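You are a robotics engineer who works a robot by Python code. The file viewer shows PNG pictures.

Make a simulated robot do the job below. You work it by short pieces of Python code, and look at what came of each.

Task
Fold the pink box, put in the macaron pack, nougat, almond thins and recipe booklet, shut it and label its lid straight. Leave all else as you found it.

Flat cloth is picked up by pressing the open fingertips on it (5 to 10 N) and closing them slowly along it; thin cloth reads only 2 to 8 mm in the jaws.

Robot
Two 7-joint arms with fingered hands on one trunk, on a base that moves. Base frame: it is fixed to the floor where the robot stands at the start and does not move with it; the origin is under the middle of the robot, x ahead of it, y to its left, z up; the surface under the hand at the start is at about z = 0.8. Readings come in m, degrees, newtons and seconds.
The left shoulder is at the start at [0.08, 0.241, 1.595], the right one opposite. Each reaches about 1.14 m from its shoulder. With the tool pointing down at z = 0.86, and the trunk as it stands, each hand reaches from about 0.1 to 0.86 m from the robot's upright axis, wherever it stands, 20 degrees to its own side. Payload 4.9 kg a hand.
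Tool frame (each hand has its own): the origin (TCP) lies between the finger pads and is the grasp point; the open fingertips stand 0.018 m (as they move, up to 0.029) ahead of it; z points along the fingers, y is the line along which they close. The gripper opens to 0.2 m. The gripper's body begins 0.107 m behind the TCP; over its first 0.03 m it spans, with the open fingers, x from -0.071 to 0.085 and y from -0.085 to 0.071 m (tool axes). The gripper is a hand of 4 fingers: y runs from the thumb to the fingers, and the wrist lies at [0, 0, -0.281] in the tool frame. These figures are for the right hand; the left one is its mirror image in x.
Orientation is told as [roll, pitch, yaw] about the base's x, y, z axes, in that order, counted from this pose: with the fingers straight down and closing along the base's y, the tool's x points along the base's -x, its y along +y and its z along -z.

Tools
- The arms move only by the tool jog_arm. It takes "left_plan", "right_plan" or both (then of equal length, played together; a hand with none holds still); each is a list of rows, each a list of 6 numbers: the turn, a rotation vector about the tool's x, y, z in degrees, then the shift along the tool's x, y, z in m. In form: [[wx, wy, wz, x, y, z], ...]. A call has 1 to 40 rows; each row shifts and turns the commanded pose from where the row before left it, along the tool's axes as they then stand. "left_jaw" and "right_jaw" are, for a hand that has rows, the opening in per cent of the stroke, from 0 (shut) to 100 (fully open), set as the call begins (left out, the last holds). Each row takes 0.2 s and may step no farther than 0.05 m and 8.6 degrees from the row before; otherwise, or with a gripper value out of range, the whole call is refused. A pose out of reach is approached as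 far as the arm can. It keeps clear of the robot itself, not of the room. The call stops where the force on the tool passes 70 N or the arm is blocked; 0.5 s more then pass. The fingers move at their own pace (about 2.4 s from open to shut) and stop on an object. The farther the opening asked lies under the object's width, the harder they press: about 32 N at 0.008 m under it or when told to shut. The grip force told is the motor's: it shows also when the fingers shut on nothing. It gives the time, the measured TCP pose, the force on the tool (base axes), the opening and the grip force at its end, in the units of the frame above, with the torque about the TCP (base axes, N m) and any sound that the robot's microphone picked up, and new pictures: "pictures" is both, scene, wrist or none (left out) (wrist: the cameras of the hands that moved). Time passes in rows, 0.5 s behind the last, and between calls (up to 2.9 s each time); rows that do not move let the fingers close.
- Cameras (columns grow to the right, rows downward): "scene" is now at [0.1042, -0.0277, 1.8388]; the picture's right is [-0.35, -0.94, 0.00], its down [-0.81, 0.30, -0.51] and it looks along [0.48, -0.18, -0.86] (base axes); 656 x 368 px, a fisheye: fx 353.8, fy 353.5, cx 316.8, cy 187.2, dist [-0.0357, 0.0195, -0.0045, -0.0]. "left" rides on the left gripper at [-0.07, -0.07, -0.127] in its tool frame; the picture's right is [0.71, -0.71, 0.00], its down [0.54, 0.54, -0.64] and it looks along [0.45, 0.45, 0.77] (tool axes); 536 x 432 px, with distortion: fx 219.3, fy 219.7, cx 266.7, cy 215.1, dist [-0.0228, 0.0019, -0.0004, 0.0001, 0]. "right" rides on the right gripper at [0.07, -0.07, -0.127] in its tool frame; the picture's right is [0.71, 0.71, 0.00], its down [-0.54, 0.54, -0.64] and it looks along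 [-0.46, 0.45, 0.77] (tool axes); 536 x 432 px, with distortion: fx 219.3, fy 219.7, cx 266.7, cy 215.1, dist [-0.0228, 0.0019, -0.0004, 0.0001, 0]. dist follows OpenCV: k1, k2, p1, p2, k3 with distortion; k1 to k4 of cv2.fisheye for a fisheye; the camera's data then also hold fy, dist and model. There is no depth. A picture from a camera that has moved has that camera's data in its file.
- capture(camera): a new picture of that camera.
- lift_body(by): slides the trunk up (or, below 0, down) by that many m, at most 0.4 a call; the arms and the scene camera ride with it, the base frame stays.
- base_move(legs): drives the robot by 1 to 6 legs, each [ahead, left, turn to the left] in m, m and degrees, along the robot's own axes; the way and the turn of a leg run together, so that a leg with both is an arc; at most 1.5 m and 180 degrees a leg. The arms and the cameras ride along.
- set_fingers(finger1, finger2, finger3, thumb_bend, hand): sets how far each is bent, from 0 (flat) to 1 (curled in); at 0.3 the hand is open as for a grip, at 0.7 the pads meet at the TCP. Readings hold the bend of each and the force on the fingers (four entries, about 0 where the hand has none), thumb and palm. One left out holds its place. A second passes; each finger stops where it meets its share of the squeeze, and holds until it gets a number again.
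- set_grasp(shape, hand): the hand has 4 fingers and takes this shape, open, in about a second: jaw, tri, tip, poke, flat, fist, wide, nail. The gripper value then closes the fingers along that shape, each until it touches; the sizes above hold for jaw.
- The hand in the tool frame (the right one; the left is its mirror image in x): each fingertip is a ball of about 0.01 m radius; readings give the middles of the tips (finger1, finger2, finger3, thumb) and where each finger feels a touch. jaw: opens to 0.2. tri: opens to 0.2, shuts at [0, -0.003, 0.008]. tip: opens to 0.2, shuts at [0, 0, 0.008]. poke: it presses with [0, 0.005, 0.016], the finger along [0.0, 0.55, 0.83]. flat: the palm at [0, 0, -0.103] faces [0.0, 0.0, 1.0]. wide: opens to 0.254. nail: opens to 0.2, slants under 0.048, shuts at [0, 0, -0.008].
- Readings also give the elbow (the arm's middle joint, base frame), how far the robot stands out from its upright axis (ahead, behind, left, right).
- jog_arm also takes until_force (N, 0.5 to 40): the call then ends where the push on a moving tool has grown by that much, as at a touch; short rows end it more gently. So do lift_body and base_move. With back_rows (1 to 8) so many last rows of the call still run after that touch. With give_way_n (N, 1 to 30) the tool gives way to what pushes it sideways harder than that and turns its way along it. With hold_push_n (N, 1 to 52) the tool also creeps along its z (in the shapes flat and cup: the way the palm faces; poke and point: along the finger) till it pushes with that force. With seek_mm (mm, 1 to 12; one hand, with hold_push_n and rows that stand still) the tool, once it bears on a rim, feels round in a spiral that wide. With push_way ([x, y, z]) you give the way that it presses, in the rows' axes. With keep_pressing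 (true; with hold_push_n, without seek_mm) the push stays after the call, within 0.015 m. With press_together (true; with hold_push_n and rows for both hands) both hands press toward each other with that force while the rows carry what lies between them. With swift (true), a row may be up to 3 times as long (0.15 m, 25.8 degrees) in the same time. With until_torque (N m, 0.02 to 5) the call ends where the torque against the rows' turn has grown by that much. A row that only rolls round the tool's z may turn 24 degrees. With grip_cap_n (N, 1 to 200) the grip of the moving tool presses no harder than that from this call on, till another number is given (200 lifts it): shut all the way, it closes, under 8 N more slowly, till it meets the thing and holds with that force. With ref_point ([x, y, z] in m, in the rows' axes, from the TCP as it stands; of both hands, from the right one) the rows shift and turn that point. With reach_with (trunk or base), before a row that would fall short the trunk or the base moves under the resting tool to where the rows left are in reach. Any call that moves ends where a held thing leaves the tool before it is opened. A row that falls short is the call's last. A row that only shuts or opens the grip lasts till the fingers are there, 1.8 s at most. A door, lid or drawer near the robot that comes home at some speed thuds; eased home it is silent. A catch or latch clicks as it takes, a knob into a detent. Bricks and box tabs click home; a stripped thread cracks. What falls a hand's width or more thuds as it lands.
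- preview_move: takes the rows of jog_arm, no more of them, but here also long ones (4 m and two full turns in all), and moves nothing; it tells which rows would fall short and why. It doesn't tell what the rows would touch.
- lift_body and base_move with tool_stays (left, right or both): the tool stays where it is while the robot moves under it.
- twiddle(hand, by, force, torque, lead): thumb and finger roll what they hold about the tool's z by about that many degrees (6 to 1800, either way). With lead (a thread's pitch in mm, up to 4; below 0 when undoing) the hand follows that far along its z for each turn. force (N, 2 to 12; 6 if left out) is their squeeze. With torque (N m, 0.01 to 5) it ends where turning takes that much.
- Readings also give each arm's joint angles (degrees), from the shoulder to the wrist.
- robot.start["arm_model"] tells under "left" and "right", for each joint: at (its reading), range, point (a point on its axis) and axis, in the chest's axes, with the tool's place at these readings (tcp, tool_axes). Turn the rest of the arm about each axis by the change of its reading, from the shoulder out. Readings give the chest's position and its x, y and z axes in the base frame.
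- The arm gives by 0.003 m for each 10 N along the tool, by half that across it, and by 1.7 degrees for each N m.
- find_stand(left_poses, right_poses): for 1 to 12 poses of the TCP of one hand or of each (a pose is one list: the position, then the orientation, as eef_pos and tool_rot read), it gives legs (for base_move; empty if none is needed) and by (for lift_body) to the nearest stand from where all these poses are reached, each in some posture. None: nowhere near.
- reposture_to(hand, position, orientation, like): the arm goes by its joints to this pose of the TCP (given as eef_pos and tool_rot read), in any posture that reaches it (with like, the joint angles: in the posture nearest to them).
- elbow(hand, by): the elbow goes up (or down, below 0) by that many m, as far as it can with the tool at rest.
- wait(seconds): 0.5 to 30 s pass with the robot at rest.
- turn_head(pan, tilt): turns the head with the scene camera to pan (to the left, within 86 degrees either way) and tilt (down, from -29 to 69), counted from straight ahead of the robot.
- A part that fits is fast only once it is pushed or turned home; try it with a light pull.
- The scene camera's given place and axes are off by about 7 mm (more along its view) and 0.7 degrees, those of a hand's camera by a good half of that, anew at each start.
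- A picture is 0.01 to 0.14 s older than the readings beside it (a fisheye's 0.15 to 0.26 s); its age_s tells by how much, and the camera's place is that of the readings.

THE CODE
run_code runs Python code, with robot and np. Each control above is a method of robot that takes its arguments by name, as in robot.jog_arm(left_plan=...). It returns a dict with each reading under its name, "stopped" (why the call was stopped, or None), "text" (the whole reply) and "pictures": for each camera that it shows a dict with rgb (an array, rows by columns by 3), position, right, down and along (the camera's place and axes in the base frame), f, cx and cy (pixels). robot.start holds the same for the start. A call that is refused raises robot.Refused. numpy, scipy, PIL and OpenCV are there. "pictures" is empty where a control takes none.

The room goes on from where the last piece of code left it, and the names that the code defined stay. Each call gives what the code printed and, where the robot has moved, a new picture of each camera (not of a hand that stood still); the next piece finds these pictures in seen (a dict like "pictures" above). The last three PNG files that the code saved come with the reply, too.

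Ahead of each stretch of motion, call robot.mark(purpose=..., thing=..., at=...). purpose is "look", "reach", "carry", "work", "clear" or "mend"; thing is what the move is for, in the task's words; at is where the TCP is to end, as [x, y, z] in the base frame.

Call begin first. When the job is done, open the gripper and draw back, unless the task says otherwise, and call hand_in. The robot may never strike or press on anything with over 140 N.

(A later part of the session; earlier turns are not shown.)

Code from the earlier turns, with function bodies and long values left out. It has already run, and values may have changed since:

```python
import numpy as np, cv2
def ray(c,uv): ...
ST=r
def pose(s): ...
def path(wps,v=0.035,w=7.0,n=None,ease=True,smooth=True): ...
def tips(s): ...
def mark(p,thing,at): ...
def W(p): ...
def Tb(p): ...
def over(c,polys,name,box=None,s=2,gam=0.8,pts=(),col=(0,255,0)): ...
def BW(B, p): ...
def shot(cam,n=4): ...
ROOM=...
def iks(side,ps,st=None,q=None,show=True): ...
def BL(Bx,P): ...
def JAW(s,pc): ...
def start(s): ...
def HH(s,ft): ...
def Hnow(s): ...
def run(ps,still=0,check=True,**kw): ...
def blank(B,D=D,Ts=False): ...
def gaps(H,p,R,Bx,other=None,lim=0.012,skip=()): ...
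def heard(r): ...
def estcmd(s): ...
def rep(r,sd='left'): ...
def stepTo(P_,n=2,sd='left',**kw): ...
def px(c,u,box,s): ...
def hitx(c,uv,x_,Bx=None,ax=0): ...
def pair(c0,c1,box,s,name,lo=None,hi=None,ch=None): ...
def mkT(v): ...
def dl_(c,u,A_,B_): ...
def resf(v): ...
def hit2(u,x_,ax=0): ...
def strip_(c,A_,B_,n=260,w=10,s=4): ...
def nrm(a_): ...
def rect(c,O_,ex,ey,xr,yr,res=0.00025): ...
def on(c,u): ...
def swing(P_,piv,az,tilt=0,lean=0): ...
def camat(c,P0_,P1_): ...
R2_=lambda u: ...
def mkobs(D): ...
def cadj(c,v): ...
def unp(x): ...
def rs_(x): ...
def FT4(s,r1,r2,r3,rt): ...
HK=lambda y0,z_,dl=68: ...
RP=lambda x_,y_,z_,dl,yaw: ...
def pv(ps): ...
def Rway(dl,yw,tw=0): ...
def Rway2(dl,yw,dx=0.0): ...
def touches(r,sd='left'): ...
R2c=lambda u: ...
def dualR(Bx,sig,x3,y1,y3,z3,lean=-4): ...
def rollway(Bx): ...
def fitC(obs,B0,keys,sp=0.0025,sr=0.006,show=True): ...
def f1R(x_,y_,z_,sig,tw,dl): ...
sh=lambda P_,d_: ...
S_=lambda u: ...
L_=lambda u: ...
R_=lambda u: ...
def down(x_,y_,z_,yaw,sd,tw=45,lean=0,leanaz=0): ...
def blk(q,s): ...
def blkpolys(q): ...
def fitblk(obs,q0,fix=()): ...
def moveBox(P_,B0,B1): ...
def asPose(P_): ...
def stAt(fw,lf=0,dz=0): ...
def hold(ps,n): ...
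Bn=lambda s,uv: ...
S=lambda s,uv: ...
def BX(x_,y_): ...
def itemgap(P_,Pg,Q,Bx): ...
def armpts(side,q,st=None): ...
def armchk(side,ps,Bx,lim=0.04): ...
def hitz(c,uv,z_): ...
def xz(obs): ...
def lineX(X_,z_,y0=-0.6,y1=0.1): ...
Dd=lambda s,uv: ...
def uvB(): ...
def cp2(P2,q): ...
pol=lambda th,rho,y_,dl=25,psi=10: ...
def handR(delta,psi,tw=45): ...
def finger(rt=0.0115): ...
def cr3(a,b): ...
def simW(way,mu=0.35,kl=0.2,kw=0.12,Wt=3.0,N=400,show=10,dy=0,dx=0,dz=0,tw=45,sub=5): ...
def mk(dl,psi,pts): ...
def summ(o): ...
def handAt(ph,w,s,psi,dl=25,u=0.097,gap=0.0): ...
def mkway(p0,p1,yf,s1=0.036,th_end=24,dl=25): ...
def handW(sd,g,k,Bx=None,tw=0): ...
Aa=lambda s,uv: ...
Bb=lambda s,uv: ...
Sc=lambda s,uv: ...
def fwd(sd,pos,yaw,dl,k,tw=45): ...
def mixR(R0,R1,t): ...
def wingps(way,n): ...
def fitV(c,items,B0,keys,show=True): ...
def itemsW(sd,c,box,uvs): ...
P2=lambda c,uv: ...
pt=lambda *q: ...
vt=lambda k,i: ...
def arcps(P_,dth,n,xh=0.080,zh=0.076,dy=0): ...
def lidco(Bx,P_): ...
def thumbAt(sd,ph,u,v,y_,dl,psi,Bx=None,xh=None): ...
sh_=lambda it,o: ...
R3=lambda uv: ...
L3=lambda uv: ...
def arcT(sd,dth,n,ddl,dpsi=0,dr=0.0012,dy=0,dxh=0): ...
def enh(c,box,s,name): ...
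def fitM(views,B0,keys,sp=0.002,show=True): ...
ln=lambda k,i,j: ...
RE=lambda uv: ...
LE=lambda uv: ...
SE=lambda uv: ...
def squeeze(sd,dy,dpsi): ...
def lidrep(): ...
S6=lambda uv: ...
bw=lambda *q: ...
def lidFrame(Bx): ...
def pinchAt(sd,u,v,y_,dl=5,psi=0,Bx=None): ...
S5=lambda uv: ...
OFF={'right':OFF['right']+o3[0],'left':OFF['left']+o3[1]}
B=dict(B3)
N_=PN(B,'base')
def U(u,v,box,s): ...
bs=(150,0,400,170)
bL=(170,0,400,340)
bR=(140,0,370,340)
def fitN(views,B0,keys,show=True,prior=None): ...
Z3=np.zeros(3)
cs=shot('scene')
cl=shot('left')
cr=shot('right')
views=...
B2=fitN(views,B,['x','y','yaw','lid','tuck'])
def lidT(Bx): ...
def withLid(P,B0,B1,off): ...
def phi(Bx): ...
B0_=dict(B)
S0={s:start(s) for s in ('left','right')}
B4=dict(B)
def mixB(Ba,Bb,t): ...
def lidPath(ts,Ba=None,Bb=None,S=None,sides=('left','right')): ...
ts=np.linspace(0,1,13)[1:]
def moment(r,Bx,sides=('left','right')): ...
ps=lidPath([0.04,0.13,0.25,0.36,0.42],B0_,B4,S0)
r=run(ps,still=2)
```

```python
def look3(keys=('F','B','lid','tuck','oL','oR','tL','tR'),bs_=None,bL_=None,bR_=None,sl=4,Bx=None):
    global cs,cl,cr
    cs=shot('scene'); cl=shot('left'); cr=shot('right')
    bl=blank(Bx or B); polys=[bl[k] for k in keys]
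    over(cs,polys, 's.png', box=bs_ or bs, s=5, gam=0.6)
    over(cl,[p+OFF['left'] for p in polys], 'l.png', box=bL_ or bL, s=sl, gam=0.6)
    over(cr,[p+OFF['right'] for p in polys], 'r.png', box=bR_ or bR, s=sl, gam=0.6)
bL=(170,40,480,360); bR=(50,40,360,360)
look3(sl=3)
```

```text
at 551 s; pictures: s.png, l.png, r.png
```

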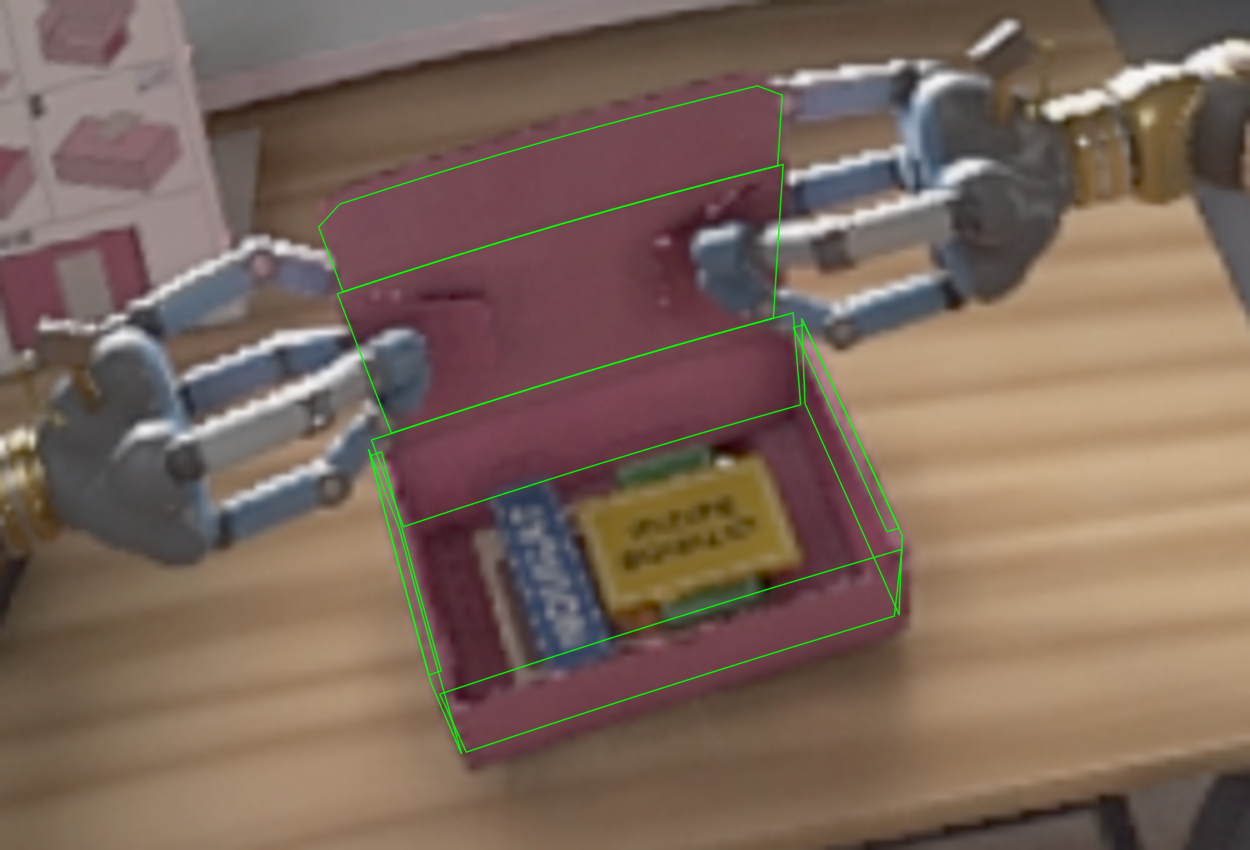

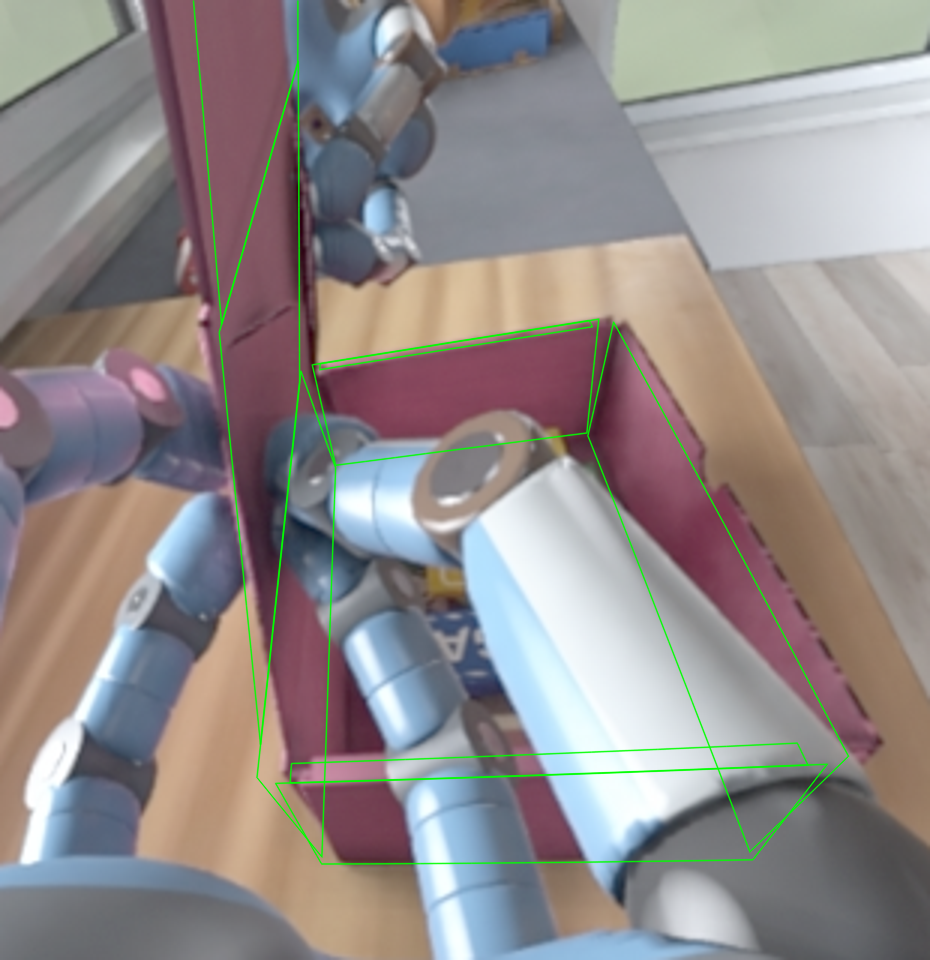

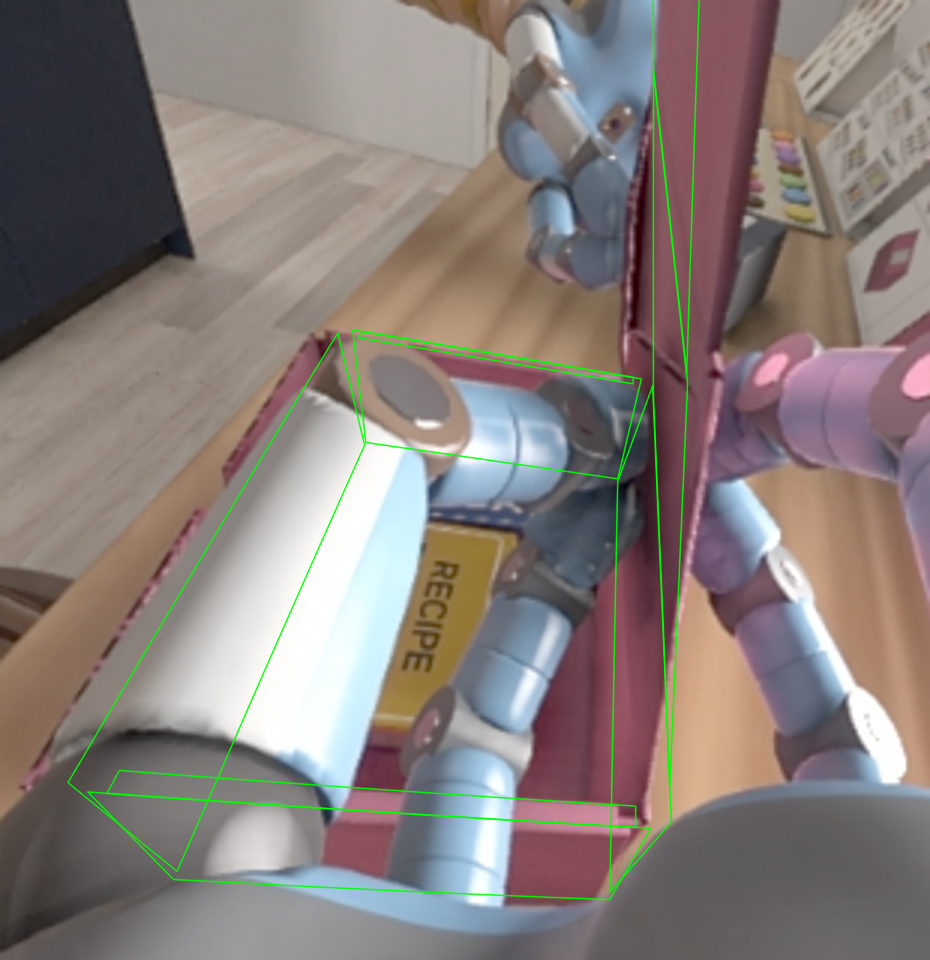

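```python
ps=lidPath([0.48,0.58,0.68,0.74],B0_,B4,S0)
r=run(ps,still=2)
B.update(mixB(B0_,B4,0.74)); moment(r,B); print(phi(B))
look3(sl=3)
```

```text
err left [-2.6  0.6  1.5] 0.4
  err right [ 0.5 -1.7  2.4] 0.9
t 552.7 stopped: None
  left [ 0.2092 -0.035   0.1684] F(table) [-2.1  3.7  4.6] w 0.017 ff [10.5, 10.8, 0.0, 0.0, 0.1, 0.0] q [64, 38, -85, 82, 127, -64, 16]
  right [ 0.2245 -0.2088  0.1716] F(table) [ 0.3 -6.2  0.9] w 0.0305 ff [16.3, 12.6, 19.5, 0.0, 11.8, 0.1] q [52, 42, -78, 72, 129, -72, 14]
    left_touch : [[-0.017, -0.0024, 0.0009], [0.0049, 0.0162, 0.0046], None, None]
    right_touch : [[0.0132, -0.005, 0.0019], [-0.0034, 0.0109, 0.0026], [-0.0094, 0.0022, 0.0109], [0.0042, -0.0095, 0.0064]]
   left f(u,y,v) [ 4.94  3.77 -0.29] T(u,y,v) [-0.15  0.07 -0.06] ff [10.5, 10.8, 0.0, 0.0, 0.1, 0.0]
   right f(u,y,v) [ 0.79 -6.16 -0.37] T(u,y,v) [0.19 0.14 0.09] ff [16.3, 12.6, 19.5, 0.0, 11.8, 0.1]
  M about hinge 0.308 F table [-1.78 -2.5   5.44]
64.1
at 553 s; pictures: scene, right, left, s.png, l.png, r.png
```

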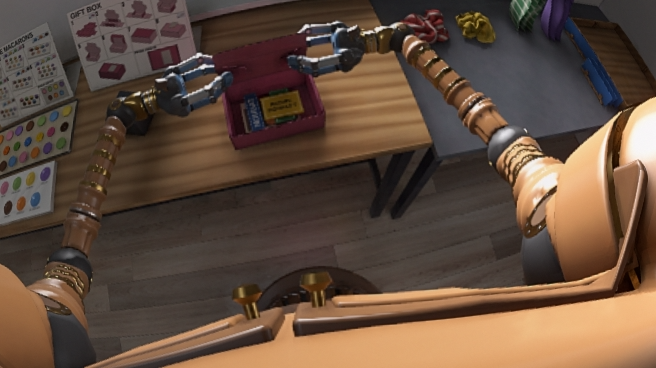

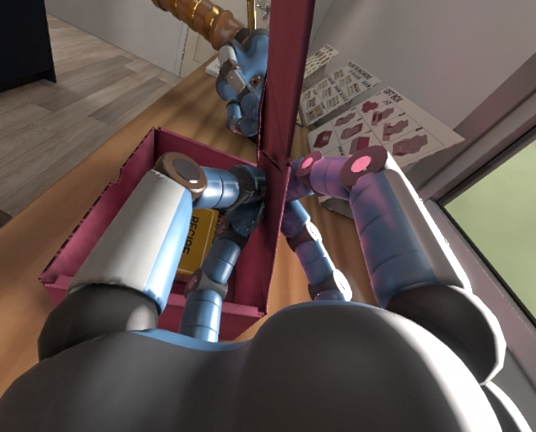

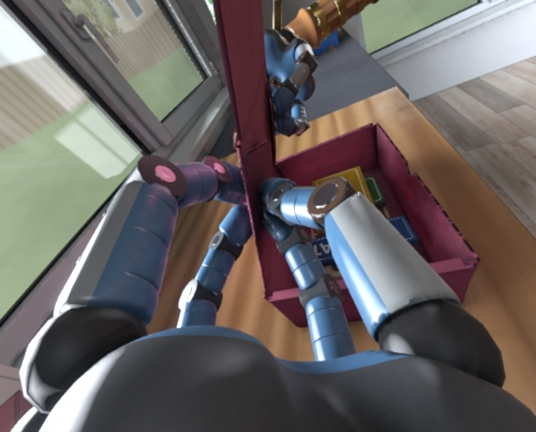

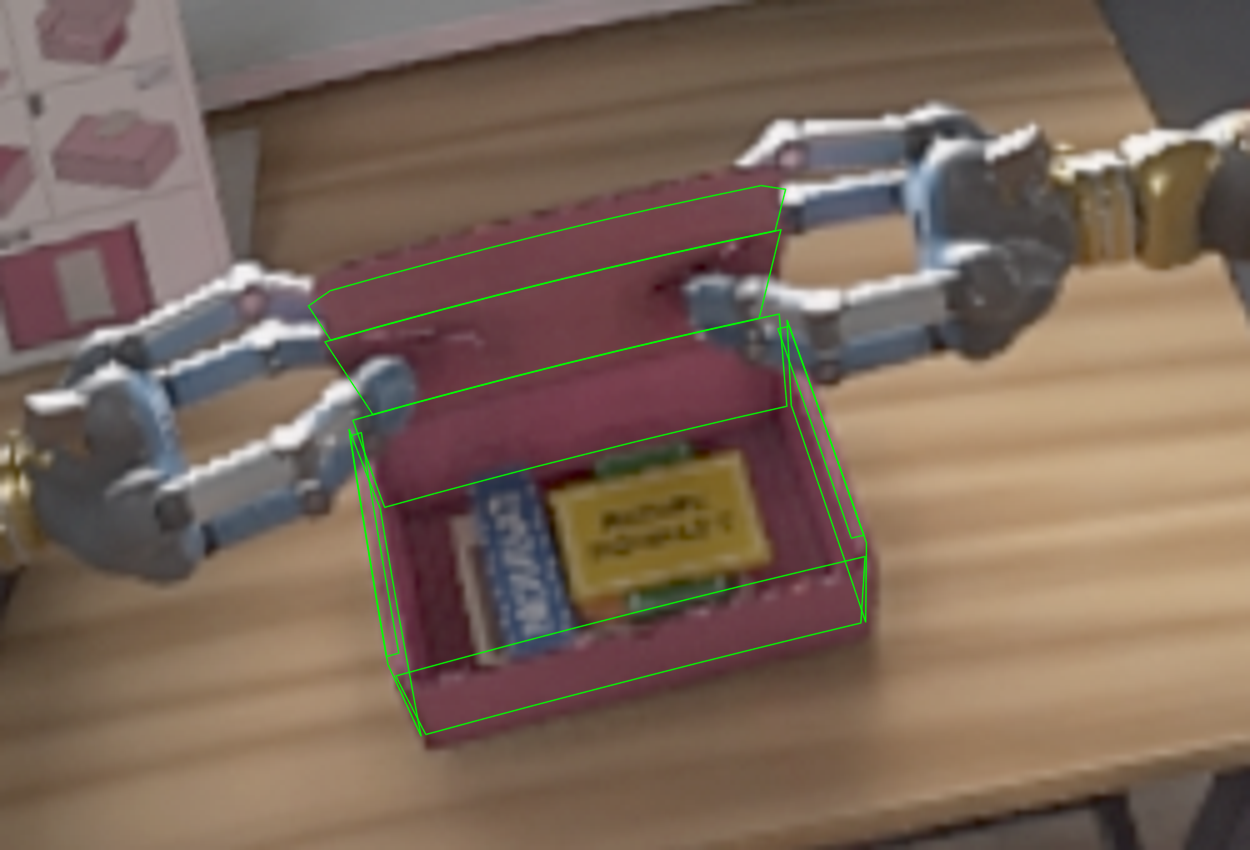

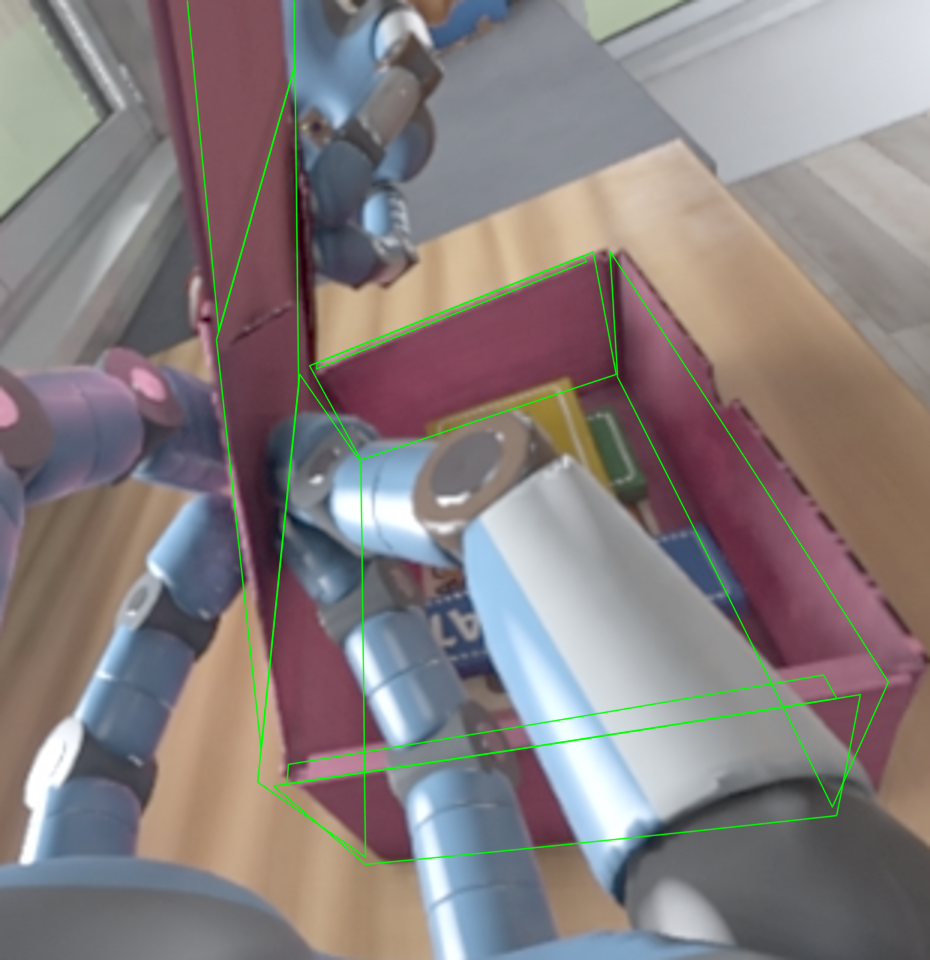

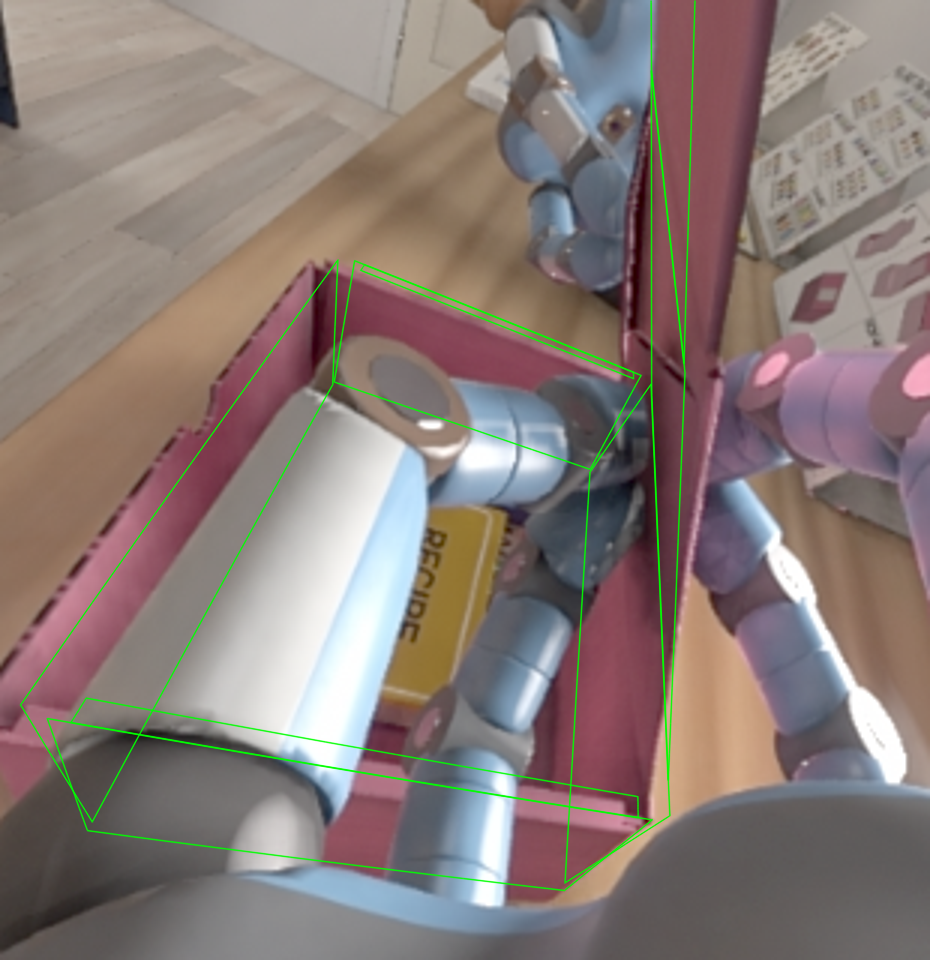

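```python
views=[(cs,Z3,1.0,[('v','base',1,U(425,748,bs,5)),('v','base',0,U(870,636,bs,5)),('l','tuck',2,3,U(550,212,bs,5))]),
 (cl,OFF['left'],0.7,[('v','base',2,U(378,860,bL,3)),('v','F',2,U(927,655,bL,3)),('v','F',1,U(620,250,bL,3)),('v','lid',2,U(206,318,bL,3)),('l','lid',2,3,U(240,540,bL,3)),('l','lid',2,3,U(281,750,bL,3)),('l','tuck',4,5,U(160,50,bL,3)),('l','tR',1,2,U(450,320,bL,3))]),
 (cr,OFF['right'],0.7,[('v','lid',1,U(716,370,bR,3)),('l','lid',0,1,U(690,580,bR,3)),('l','lid',0,1,U(652,800,bR,3)),('v','F',2,U(312,262,bR,3)),('l','tR',1,2,U(600,802,bR,3)),('l','tuck',0,1,U(768,50,bR,3))])]
B2=fitN(views,B,['x','y','yaw','lid','tuck','F']); B.update(B2); print(phi(B))
for s in ('left','right'):
    print(s, np.round(lidco(B,tips(s)-OFF[s])[0],4), np.round(lidco(B,pose(s)[0]-OFF[s])[0],4), 'cmd',np.round(lidco(B,start(s)[0]-OFF[s])[0],4))
B0_=dict(B); S0={s:start(s) for s in ('left','right')}
for ph in (55,52,48):
    B4=dict(B); B4.update(x=0.183,y=-0.124,yaw=0.0,lid=B['lid']+phi(B)-ph)
    ps=lidPath([1.0],B0_,B4,{s:pose(s) for s in S0})
    for s in ('left','right'): print(ph,s,gaps(Hnow(s),ps[s][0][0]-OFF[s],ps[s][0][1],B4,lim=0.03,skip=('lid','wL','wR','tuck')))
```

```text
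{'x': 0.1742, 'y': -0.1365, 'yaw': 4.0038, 'lid': 27.8905, 'tuck': -0.9828, 'F': 82.89}
[ 0.9 -0.6  0.8 -2.2 -0.3  1.  -0.5 -0.1  0.9  0.1 -1.7 -0.4 -0.3  0.8
 -0.  -0.5 -1.7  0.4  0.5  0.7 -0.6  0.4 -1.5  1.5  0.5]
67.3
left [[ 0.1112 -0.0078  0.0964]
 [ 0.0835 -0.0073  0.0953]
 [ 0.088   0.0136  0.093 ]
 [ 0.1014  0.0126  0.0921]] [[0.0976 0.0085 0.0985]] cmd [[0.0952 0.0067 0.0977]]
right [[ 0.1102 -0.0081 -0.0754]
 [ 0.0863 -0.0086 -0.0729]
 [ 0.089   0.0157 -0.074 ]
 [ 0.1057  0.0151 -0.0714]] [[ 0.0969  0.0047 -0.076 ]] cmd [[ 0.0949  0.006  -0.0743]]
55 left {'eBL:f3': 27, 'oL:f3': 21, 'tL:f3': 21, 'iL:f3': 25}
55 right {'eBR:f3': 14, 'oR:f3': 8, 'tR:f3': 8, 'iR:f3': 9}
52 left {'eBL:f3': 25, 'oL:f3': 19, 'tL:f3': 19, 'iL:f3': 22}
52 right {'eFR:f3': 28, 'eBR:f3': 11, 'oR:f3': 4, 'tR:f3': 4, 'iR:f3': 6}
48 left {'eBL:f3': 22, 'oL:f3': 14, 'tL:f3': 14, 'iL:f3': 19, 'label:wrist': 27}
48 right {'eFR:f3': 23, 'eBR:f3': 8, 'oR:f3': -1, 'tR:f3': -1, 'iR:f3': 2}
at 553 s; pictures: none, as the robot has not moved
```

```python
B4=dict(B); B4.update(x=0.183,y=-0.124,yaw=0.0,lid=B['lid']+phi(B)-52.5)
o,eu,ey,ev=lidFrame(B)
S0={'left':(S0['left'][0]+0.0015*eu+0.001*ey,S0['left'][1]),'right':(S0['right'][0]+0.0005*eu-0.001*ey,S0['right'][1])}
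ps=lidPath([0.15,0.45,0.8,1.0],B0_,B4,S0)
r=run(ps,still=2)
B.update(B4); moment(r,B); print(phi(B))
bL=(170,30,500,360); bR=(30,30,360,360)
look3(sl=3)
```

```text
err left [-2.3 -0.4  0.1] 0.3
  err right [-0.6 -0.   3.4] 0.6
t 554.1 stopped: None
  left [ 0.204  -0.0252  0.1544] F(table) [-0.6  2.9 -0.3] w 0.017 ff [11.5, 10.6, 0.1, 0.0, 0.0, 0.0] q [61, 37, -81, 76, 128, -71, -2]
  right [ 0.2065 -0.1989  0.1594] F(table) [-0.1 -4.3  1. ] w 0.0304 ff [16.4, 12.9, 20.3, 0.0, 11.1, 0.1] q [58, 35, -79, 78, 123, -68, 1]
    left_touch : [[-0.0159, -0.0017, 0.001], [0.0049, 0.016, 0.004], None, None]
    right_touch : [[0.014, -0.0043, 0.0015], [-0.0041, 0.0116, 0.0031], [-0.0093, 0.002, 0.0113], [0.0039, -0.0091, 0.0046]]
   left f(u,y,v) [0.16 2.85 0.68] T(u,y,v) [-0.19  0.11 -0.15] ff [11.5, 10.6, 0.1, 0.0, 0.0, 0.0]
   right f(u,y,v) [ 0.79 -4.25 -0.54] T(u,y,v) [0.23 0.2  0.01] ff [16.4, 12.9, 20.3, 0.0, 11.1, 0.1]
  M about hinge 0.304 F table [-0.69 -1.4   0.66]
52.5
at 554 s; pictures: scene, right, left, s.png, l.png, r.png
```

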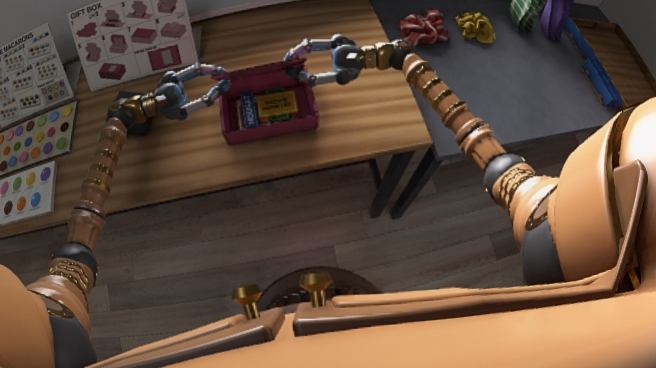

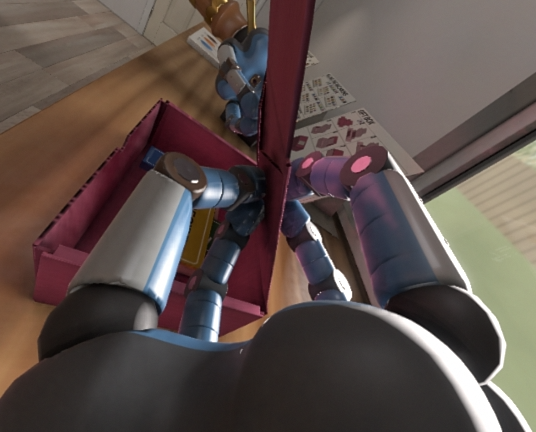

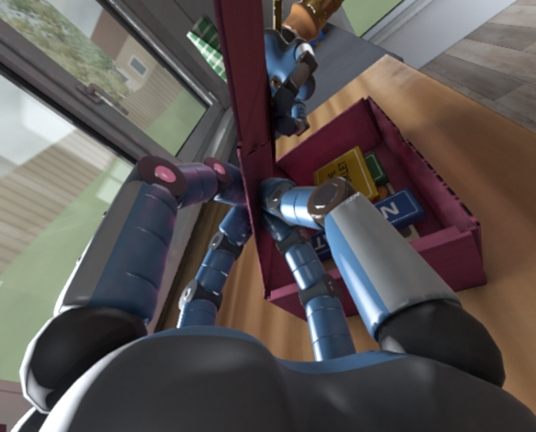

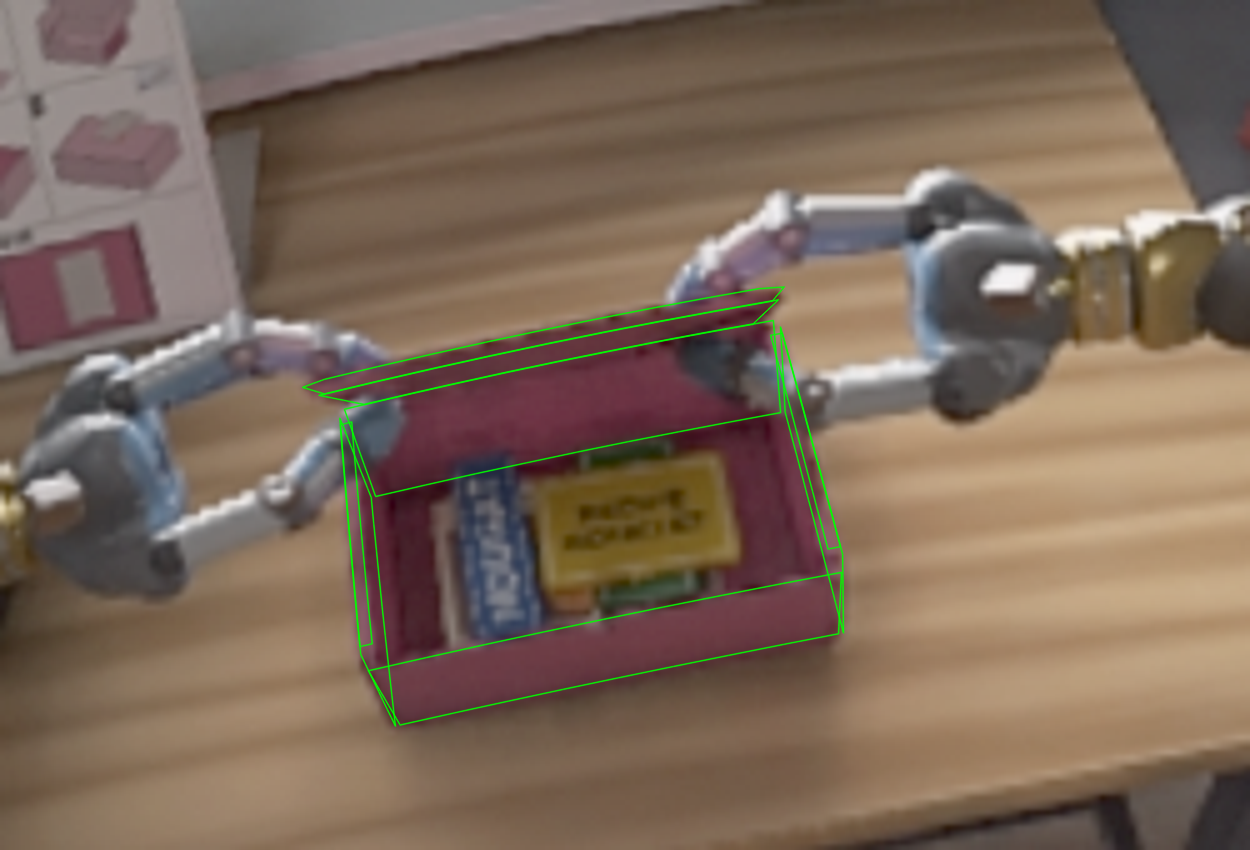

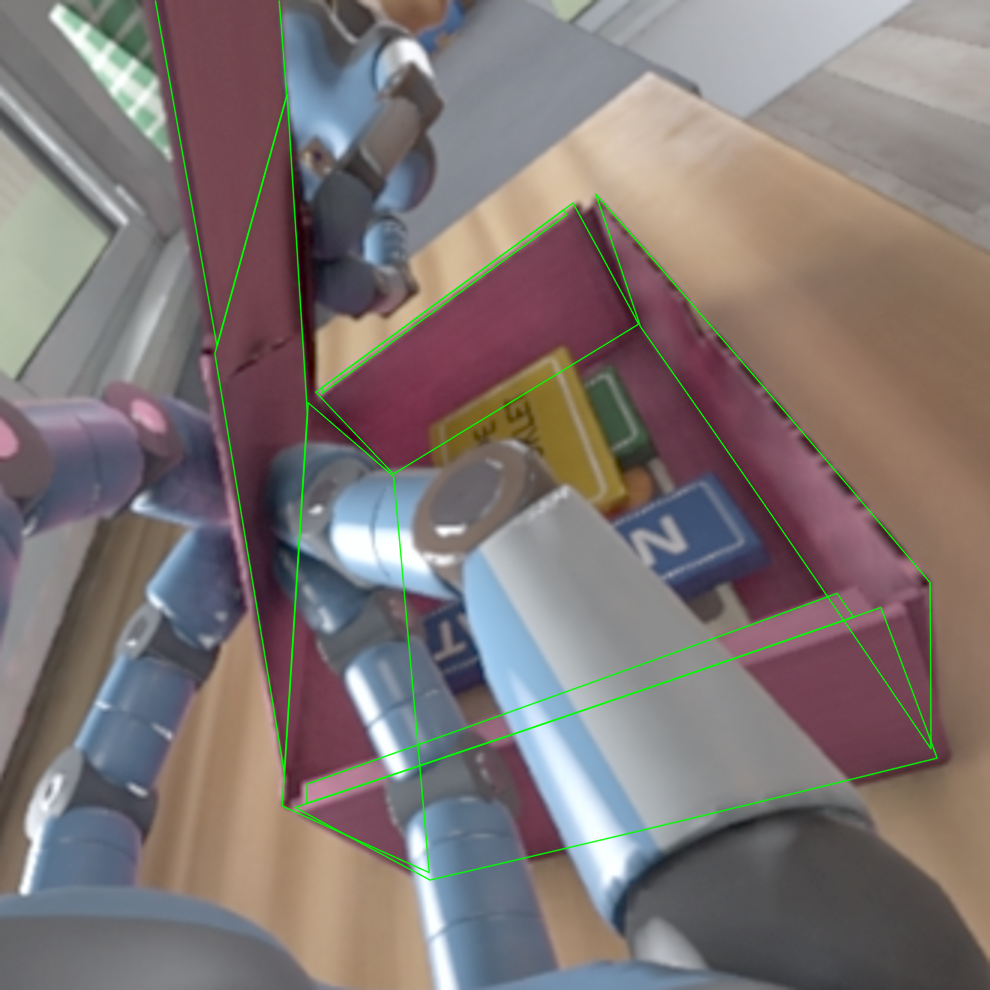

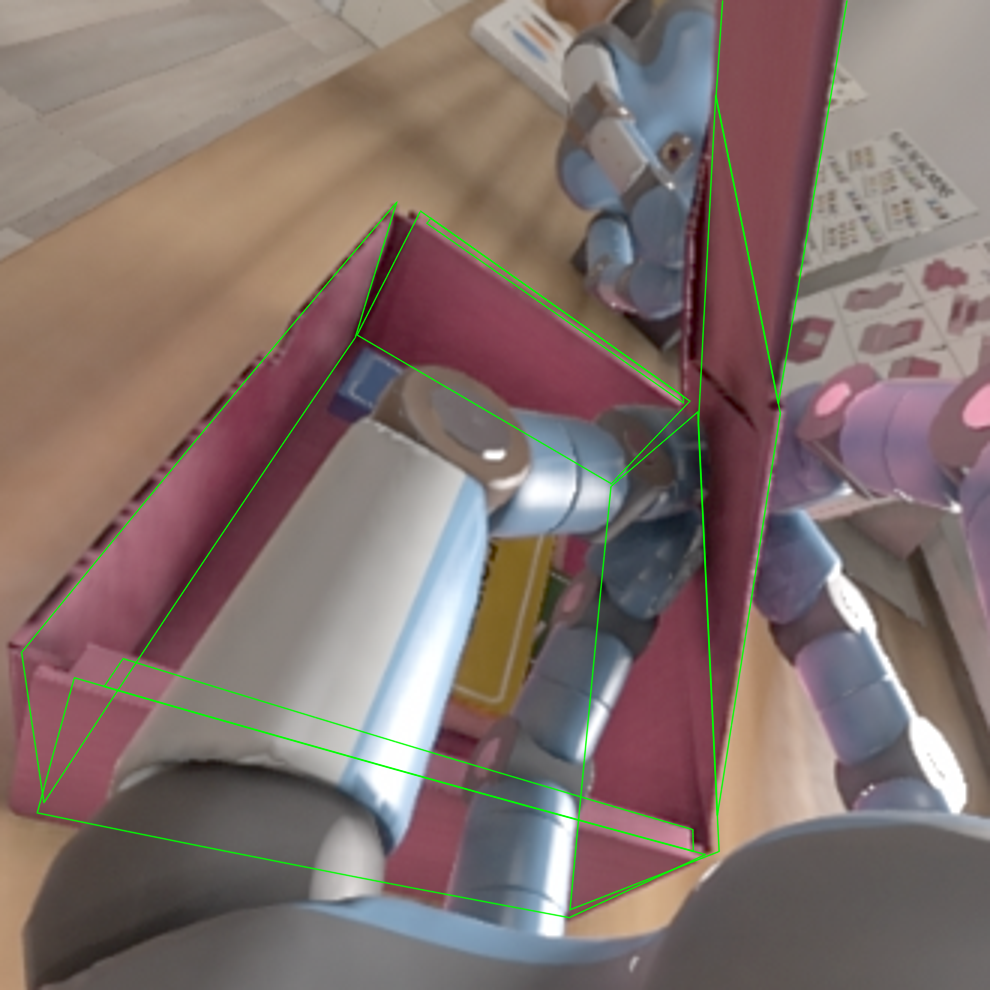

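```python
views=[(cs,Z3,1.0,[('v','base',1,U(398,724,bs,5)),('v','base',0,U(842,634,bs,5))]),
 (cl,OFF['left'],0.7,[('v','base',1,U(950,757,bL,3)),('v','F',2,U(930,582,bL,3)),('v','F',1,U(598,196,bL,3)),('v','lid',2,U(207,350,bL,3)),('l','lid',2,3,U(240,560,bL,3)),('v','lid',3,U(287,800,bL,3)),('l','tuck',4,5,U(158,50,bL,3)),('l','tR',1,2,U(450,305,bL,3))]),
 (cr,OFF['right'],0.7,[('v','lid',1,U(777,400,bR,3)),('l','lid',0,1,U(750,600,bR,3)),('l','lid',0,1,U(714,830,bR,3)),('v','F',2,U(397,207,bR,3)),('v','F',1,U(10,645,bR,3)),('v','base',0,U(14,810,bR,3)),('l','tR',1,2,U(640,812,bR,3)),('l','tuck',0,1,U(838,50,bR,3))])]
B2=fitN(views,B,['x','y','yaw','lid','tuck','F','B']); B.update(B2); print(phi(B))
print('nougat front',[np.round(BL(B,hitz(cl,U(*uv,bL,3),W(np.array([0,0,0.045]))[2])-OFF['left']),4) for uv in ((715,478),(762,540))])
print('thins front',[np.round(BL(B,hitz(cl,U(*uv,bL,3),W(np.array([0,0,0.045]))[2])-OFF['left']),4) for uv in ((610,368),(650,440))])
for s in ('left','right'):
    print(s, np.round(lidco(B,tips(s)-OFF[s])[0],4), np.round(lidco(B,pose(s)[0]-OFF[s])[0],4), 'cmd',np.round(lidco(B,start(s)[0]-OFF[s])[0],4))
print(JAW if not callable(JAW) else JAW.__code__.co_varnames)
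H=Hnow('left'); print(type(H), [(h[0],np.shape(h[1]),np.round(np.mean(h[2]),4)) for h in H] if isinstance(H,list) else H.keys())
print([ (j['range']) for j in robot.start['arm_model']['left']['joints']] if 'joints' in robot.start['arm_model']['left'] else robot.start['arm_model']['left'].keys())
```

```text
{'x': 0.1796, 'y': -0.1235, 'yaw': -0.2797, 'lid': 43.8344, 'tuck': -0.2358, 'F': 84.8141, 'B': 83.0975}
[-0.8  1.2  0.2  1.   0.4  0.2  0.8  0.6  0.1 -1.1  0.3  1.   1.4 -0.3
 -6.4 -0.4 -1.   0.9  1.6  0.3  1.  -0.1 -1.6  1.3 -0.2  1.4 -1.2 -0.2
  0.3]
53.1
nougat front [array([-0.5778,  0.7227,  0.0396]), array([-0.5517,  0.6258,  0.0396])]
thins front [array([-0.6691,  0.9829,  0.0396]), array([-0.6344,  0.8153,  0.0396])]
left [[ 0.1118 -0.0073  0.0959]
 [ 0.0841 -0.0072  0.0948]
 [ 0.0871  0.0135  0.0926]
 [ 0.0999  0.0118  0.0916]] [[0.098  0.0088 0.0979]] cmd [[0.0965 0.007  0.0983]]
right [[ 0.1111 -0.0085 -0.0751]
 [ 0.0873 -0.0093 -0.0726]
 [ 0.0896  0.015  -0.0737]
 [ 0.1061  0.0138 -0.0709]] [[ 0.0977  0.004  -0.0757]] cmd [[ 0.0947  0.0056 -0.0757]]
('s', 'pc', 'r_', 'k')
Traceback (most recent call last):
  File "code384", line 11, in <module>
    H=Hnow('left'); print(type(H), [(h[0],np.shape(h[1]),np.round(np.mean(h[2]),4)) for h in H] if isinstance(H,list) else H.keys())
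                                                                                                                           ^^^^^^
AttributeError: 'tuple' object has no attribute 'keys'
at 554 s; pictures: none, as the robot has not moved
```

```python
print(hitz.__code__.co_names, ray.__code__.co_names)
print(hitz(cl,U(715,478,bL,3),0.045))
for uv in ((715,478),(762,540),(610,368),(650,440)):
    q=hitz(cl,U(*uv,bL,3),0.045); print(np.round(BL(B,W(q)-OFF['left']),4), np.round(BL(B,q-OFF['left']),4))
print([ (np.shape(h) if not isinstance(h,(str,list)) else h[:3]) for h in H]); print(JAW('left',20))
am=robot.start['arm_model']['left']; print(am.keys() if isinstance(am,dict) else am)
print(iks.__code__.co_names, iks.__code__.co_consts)
```

```text
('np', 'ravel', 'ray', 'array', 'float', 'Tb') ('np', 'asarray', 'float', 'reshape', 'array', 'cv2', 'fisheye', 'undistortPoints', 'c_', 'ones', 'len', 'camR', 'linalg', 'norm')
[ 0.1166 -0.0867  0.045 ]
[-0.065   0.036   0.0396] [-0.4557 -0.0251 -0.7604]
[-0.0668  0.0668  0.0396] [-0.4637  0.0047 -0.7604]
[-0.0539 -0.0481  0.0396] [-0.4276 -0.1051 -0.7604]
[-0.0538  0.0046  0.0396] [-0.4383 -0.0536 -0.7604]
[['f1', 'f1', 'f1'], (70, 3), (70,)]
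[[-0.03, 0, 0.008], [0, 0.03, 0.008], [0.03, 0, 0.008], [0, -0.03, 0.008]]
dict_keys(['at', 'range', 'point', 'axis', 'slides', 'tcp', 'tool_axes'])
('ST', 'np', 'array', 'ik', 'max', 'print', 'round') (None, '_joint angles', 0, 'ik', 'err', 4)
at 554 s; pictures: none, as the robot has not moved
```

```python
from scipy.spatial.transform import Rotation as Rot
print(np.round(am['range'],0).tolist())
def rv(ax,deg): return Rot.from_rotvec(np.array(ax,float)/np.linalg.norm(ax)*np.radians(deg)).as_matrix()
def boxAx(Bx):
    o=BW(Bx,np.zeros(3)).ravel(); return o,np.array([BW(Bx,e).ravel()-o for e in np.eye(3)]).T
def upMid(sd,pc):
    ft=np.array(JAW(sd,pc),float); return (ft[0]+ft[1])/2
def rollOver(sd,R0,dd,mid,u,y_,Bx,v=-0.0095):
    o,eu,ey,ev=lidFrame(Bx); R=rv(eu,-dd if sd=='left' else dd)@R0
    return (o+u*eu+y_*ey+v*ev+OFF[sd]-R@mid,R)
def setB(Bx,ph=None,t=None,**kw):
    B_=dict(Bx); B_.update(kw)
    if ph is not None: B_['lid']=Bx['lid']+phi(Bx)-ph
    if t is not None: B_['tuck']=t
    return B_
def tuckFrame(Bx):
    o,eu,ey,ev=lidFrame(Bx); t=np.radians(Bx['tuck'])
    return o+0.1539*eu, np.cos(t)*eu+np.sin(t)*ev, np.sin(t)*eu-np.cos(t)*ev
def vertR(sd,Bx,tilt,k=0,lean=0):
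    # hand pointing down, tilted to point backward by tilt; k=0: camera toward the robot, turned k*90 about z
    o,A=boxAx(Bx); sx=-1 if sd=='left' else 1
    c=np.array([sx,-1,0])/2**.5; zt=np.array([0,0,1.]); T=np.c_[c,np.cross(zt,c),zt]
    cw=np.array([-1.,0,0]); zw=np.array([0,0,-1.]); R=rv([0,0,1],90*k)@np.c_[cw,np.cross(zw,cw),zw]@T.T
    return A@rv([0,1,0],-tilt)@rv([1,0,0],lean)@R
def pairMid(sd,R,Bx,pc,front=True):
    o,A=boxAx(Bx); ft=np.array(JAW(sd,pc),float); i=np.argsort((ft@R.T)@A[:,0]); i=i[:2] if front else i[2:]
    return ft[i].mean(0)
def pushAt(sd,Bx,s_,y_,tilt,pc,k=0,gap=0.0):
    R=vertR(sd,Bx,tilt,k); h,d,n=tuckFrame(Bx); ey=lidFrame(Bx)[2]
    return (h+s_*d+(0.0108+gap)*n+y_*ey+OFF[sd]-R@pairMid(sd,R,Bx,pc),R)
for k in (0,1,-1,2):
    print('k',k, 'turn from now',round(np.degrees(Rot.from_matrix(vertR('left',B,0,k)@pose('left')[1].T).magnitude())))
    seq=[pushAt('left',setB(B,53,0),0.06,-0.05,0,30,k),pushAt('left',setB(B,53,50),0.053,-0.05,10,30,k),pushAt('left',setB(B,53,90),0.046,-0.05,25,30,k),pushAt('left',setB(B,20,95),0.045,-0.05,35,30,k)]
    mid=path([pose('left'),seq[0]],n=6)
    for i in range(4): iks('left',mid+seq[:i+1])
```

```text
[[-107.0, 107.0], [-66.0, 124.0], [-147.0, 147.0], [2.0, 147.0], [-164.0, 164.0], [-115.0, 115.0], [-172.0, 172.0]]
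k 0 turn from now 101
left ik [ 19.  91. -97.  95.  90. -83.  31.] err 0.0
left ik [  21.   91. -102.  107.   77.  -78.   44.] err 0.0
left ik [  19.   91. -109.  115.   57.  -77.   58.] err 0.0
left ik [  16.   84. -121.  118.   35.  -81.   73.] err 0.0
k 1 turn from now 94
left ik [ 19.  93. -99.  95.  92. -81. 121.] err 0.0002
left ik [  20.   93. -104.  107.   79.  -75.  134.] err 0.0002
left ik [  19.   94. -111.  115.   58.  -74.  150.] err 0.0002
left ik [  14.   86. -122.  118.   36.  -79.  165.] err 0.0002
k -1 turn from now 155
left ik [ 19.  84. -89.  95.  84. -91. -59.] err 0.0002
left ik [ 22.  82. -95. 107.  71. -87. -49.] err 0.0002
left ik [  22.   82. -102.  115.   52.  -85.  -38.] err 0.0002
left ik [  20.   76. -115.  118.   31.  -86.  -25.] err 0.0002
k 2 turn from now 142
left ik [   8.   37.  -39.   97.   31. -106.  165.] err 0.1541
left ik [   7.   24.  -40.  112.   13. -106.  171.] err 0.1541
left ik [ -35.   21.    2.  115.  -15. -114.  159.] err 0.1541
left ik [-37.   6.  -1. 118. -21. -94. 166.] err 0.1541
at 554 s; pictures: none, as the robot has not moved
```

```python
sd='left'; p0,R0=start(sd)
ftn=np.array(ST['left_fingertips']); m0=(ftn[0]+ftn[1])/2; m1=upMid(sd,20)
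rel=[]
for f,dd,v_ in ((0.3,3,-0.008),(0.8,10,-0.0085),(1,18,-0.009),(1,26,-0.0095),(1,34,-0.0105),(1,42,-0.016)):
    rel.append(rollOver(sd,R0,dd,m0+(m1-m0)*f,0.098,0.0953,B,v_))
H20=HH(sd,JAW(sd,20)); H30=HH(sd,JAW(sd,30))
for q in rel:
    T=q[0]+np.array(JAW(sd,20))@q[1].T-OFF[sd]
    print(np.round(lidco(B,T)[0],3).tolist(), gaps(H20,q[0]-OFF[sd],q[1],B,lim=0.02,skip=('wL','wR','lid')))
print(np.round((rel[0][0]-p0)*1000,1))
PRn=pose('right'); HR=Hnow('right')
for t_,s_,tl in ((0,0.06,0),(25,0.057,3),(50,0.053,10),(70,0.05,18),(90,0.046,27)):
    Bx=setB(B,54,t_); q=pushAt(sd,Bx,s_,-0.045,tl,30)
    print(t_,gaps(H30,q[0]-OFF[sd],q[1],Bx,other=(HR,PRn[0]-OFF['right'],PRn[1]),lim=0.03,skip=('wL','wR')))
```

```text
[[0.12, -0.01, 0.09], [0.078, -0.013, 0.094], [0.074, 0.029, 0.093], [0.117, 0.032, 0.09]] {'tuck:f1': 17, 'eBL:f3': 15, 'oL:f3': 9, 'tL:f3': 9, 'iL:f3': 12}
[[0.119, -0.008, 0.093], [0.077, -0.011, 0.096], [0.074, 0.031, 0.1], [0.116, 0.034, 0.098]] {'tuck:f1': 18, 'eBL:f3': 18, 'oL:f3': 15, 'tL:f3': 15, 'iL:f3': 18}
[[0.119, -0.007, 0.094], [0.077, -0.011, 0.096], [0.074, 0.03, 0.107], [0.116, 0.034, 0.104]] {'tuck:f1': 19}
[[0.119, -0.007, 0.094], [0.077, -0.012, 0.096], [0.074, 0.028, 0.112], [0.116, 0.032, 0.11]] {}
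[[0.119, -0.008, 0.095], [0.077, -0.013, 0.096], [0.074, 0.024, 0.117], [0.116, 0.028, 0.116]] {}
[[0.119, -0.014, 0.095], [0.077, -0.018, 0.096], [0.074, 0.015, 0.122], [0.116, 0.019, 0.121]] {}
[-2.4  2.2 -0.5]
0 {'tuck:f1': -2, 'tuck:th': -2}
25 {'lid:f2': 29, 'lid:f3': 29, 'tuck:f1': -2, 'tuck:f2': 28, 'tuck:f3': 28, 'tuck:th': -2}
50 {'lid:f2': 12, 'lid:f3': 12, 'tuck:f1': -2, 'tuck:f2': 12, 'tuck:f3': 12, 'tuck:th': -2}
70 {'lid:f2': 1, 'lid:f3': 1, 'tuck:f1': -2, 'tuck:f2': 1, 'tuck:f3': 1, 'tuck:th': -2}
90 {'lid:f2': -3, 'lid:f3': -3, 'tuck:f1': -2, 'tuck:f2': -3, 'tuck:f3': -3, 'tuck:th': -2, 'hand:f2': 23}
at 554 s; pictures: none, as the robot has not moved
```

```python
rel.append(rollOver(sd,R0,49,m1,0.103,0.094,B,-0.028))
rel.append(rollOver(sd,R0,53,m1,0.107,0.092,B,-0.036))
mark('clear','left wing of the lid',rel[-1][0])
r=run({'left':rel},still=2,left_jaw=21)
moment(r,B,('right',)); print(heard(r))
bL=(100,30,500,400)
B['wL']=87
look3(keys=('F','B','lid','tuck','oL','oR','tL','tR','wL'),sl=3)
```

```text
err left [1.  0.9 2.8] 120.7
t 556.6 stopped: None
  left [ 0.2298 -0.009   0.1859] F(table) [-0.5  2.4 -0. ] w 0.046 ff [0.0, 0.0, 0.1, 0.0, 3.3, 0.1] q [29, 68, -84, 48, 124, -102, -7]
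    left_touch : [None, None, None, [-0.0063, -0.0282, 0.0173]]
    right_touch : [[0.0129, -0.0049, 0.0052], [-0.0047, 0.011, 0.0038], [-0.0084, 0.0012, 0.0112], [0.0035, -0.0094, 0.0053]]
   right f(u,y,v) [ 0.59 -2.57 -1.79] T(u,y,v) [0.09 0.18 0.06] ff [15.9, 13.8, 20.4, 0.0, 8.9, 0.1]
  M about hinge 0.362 F table [ 1.06 -2.58  1.55]
[]
at 557 s; pictures: scene, left, s.png, l.png, r.png
```

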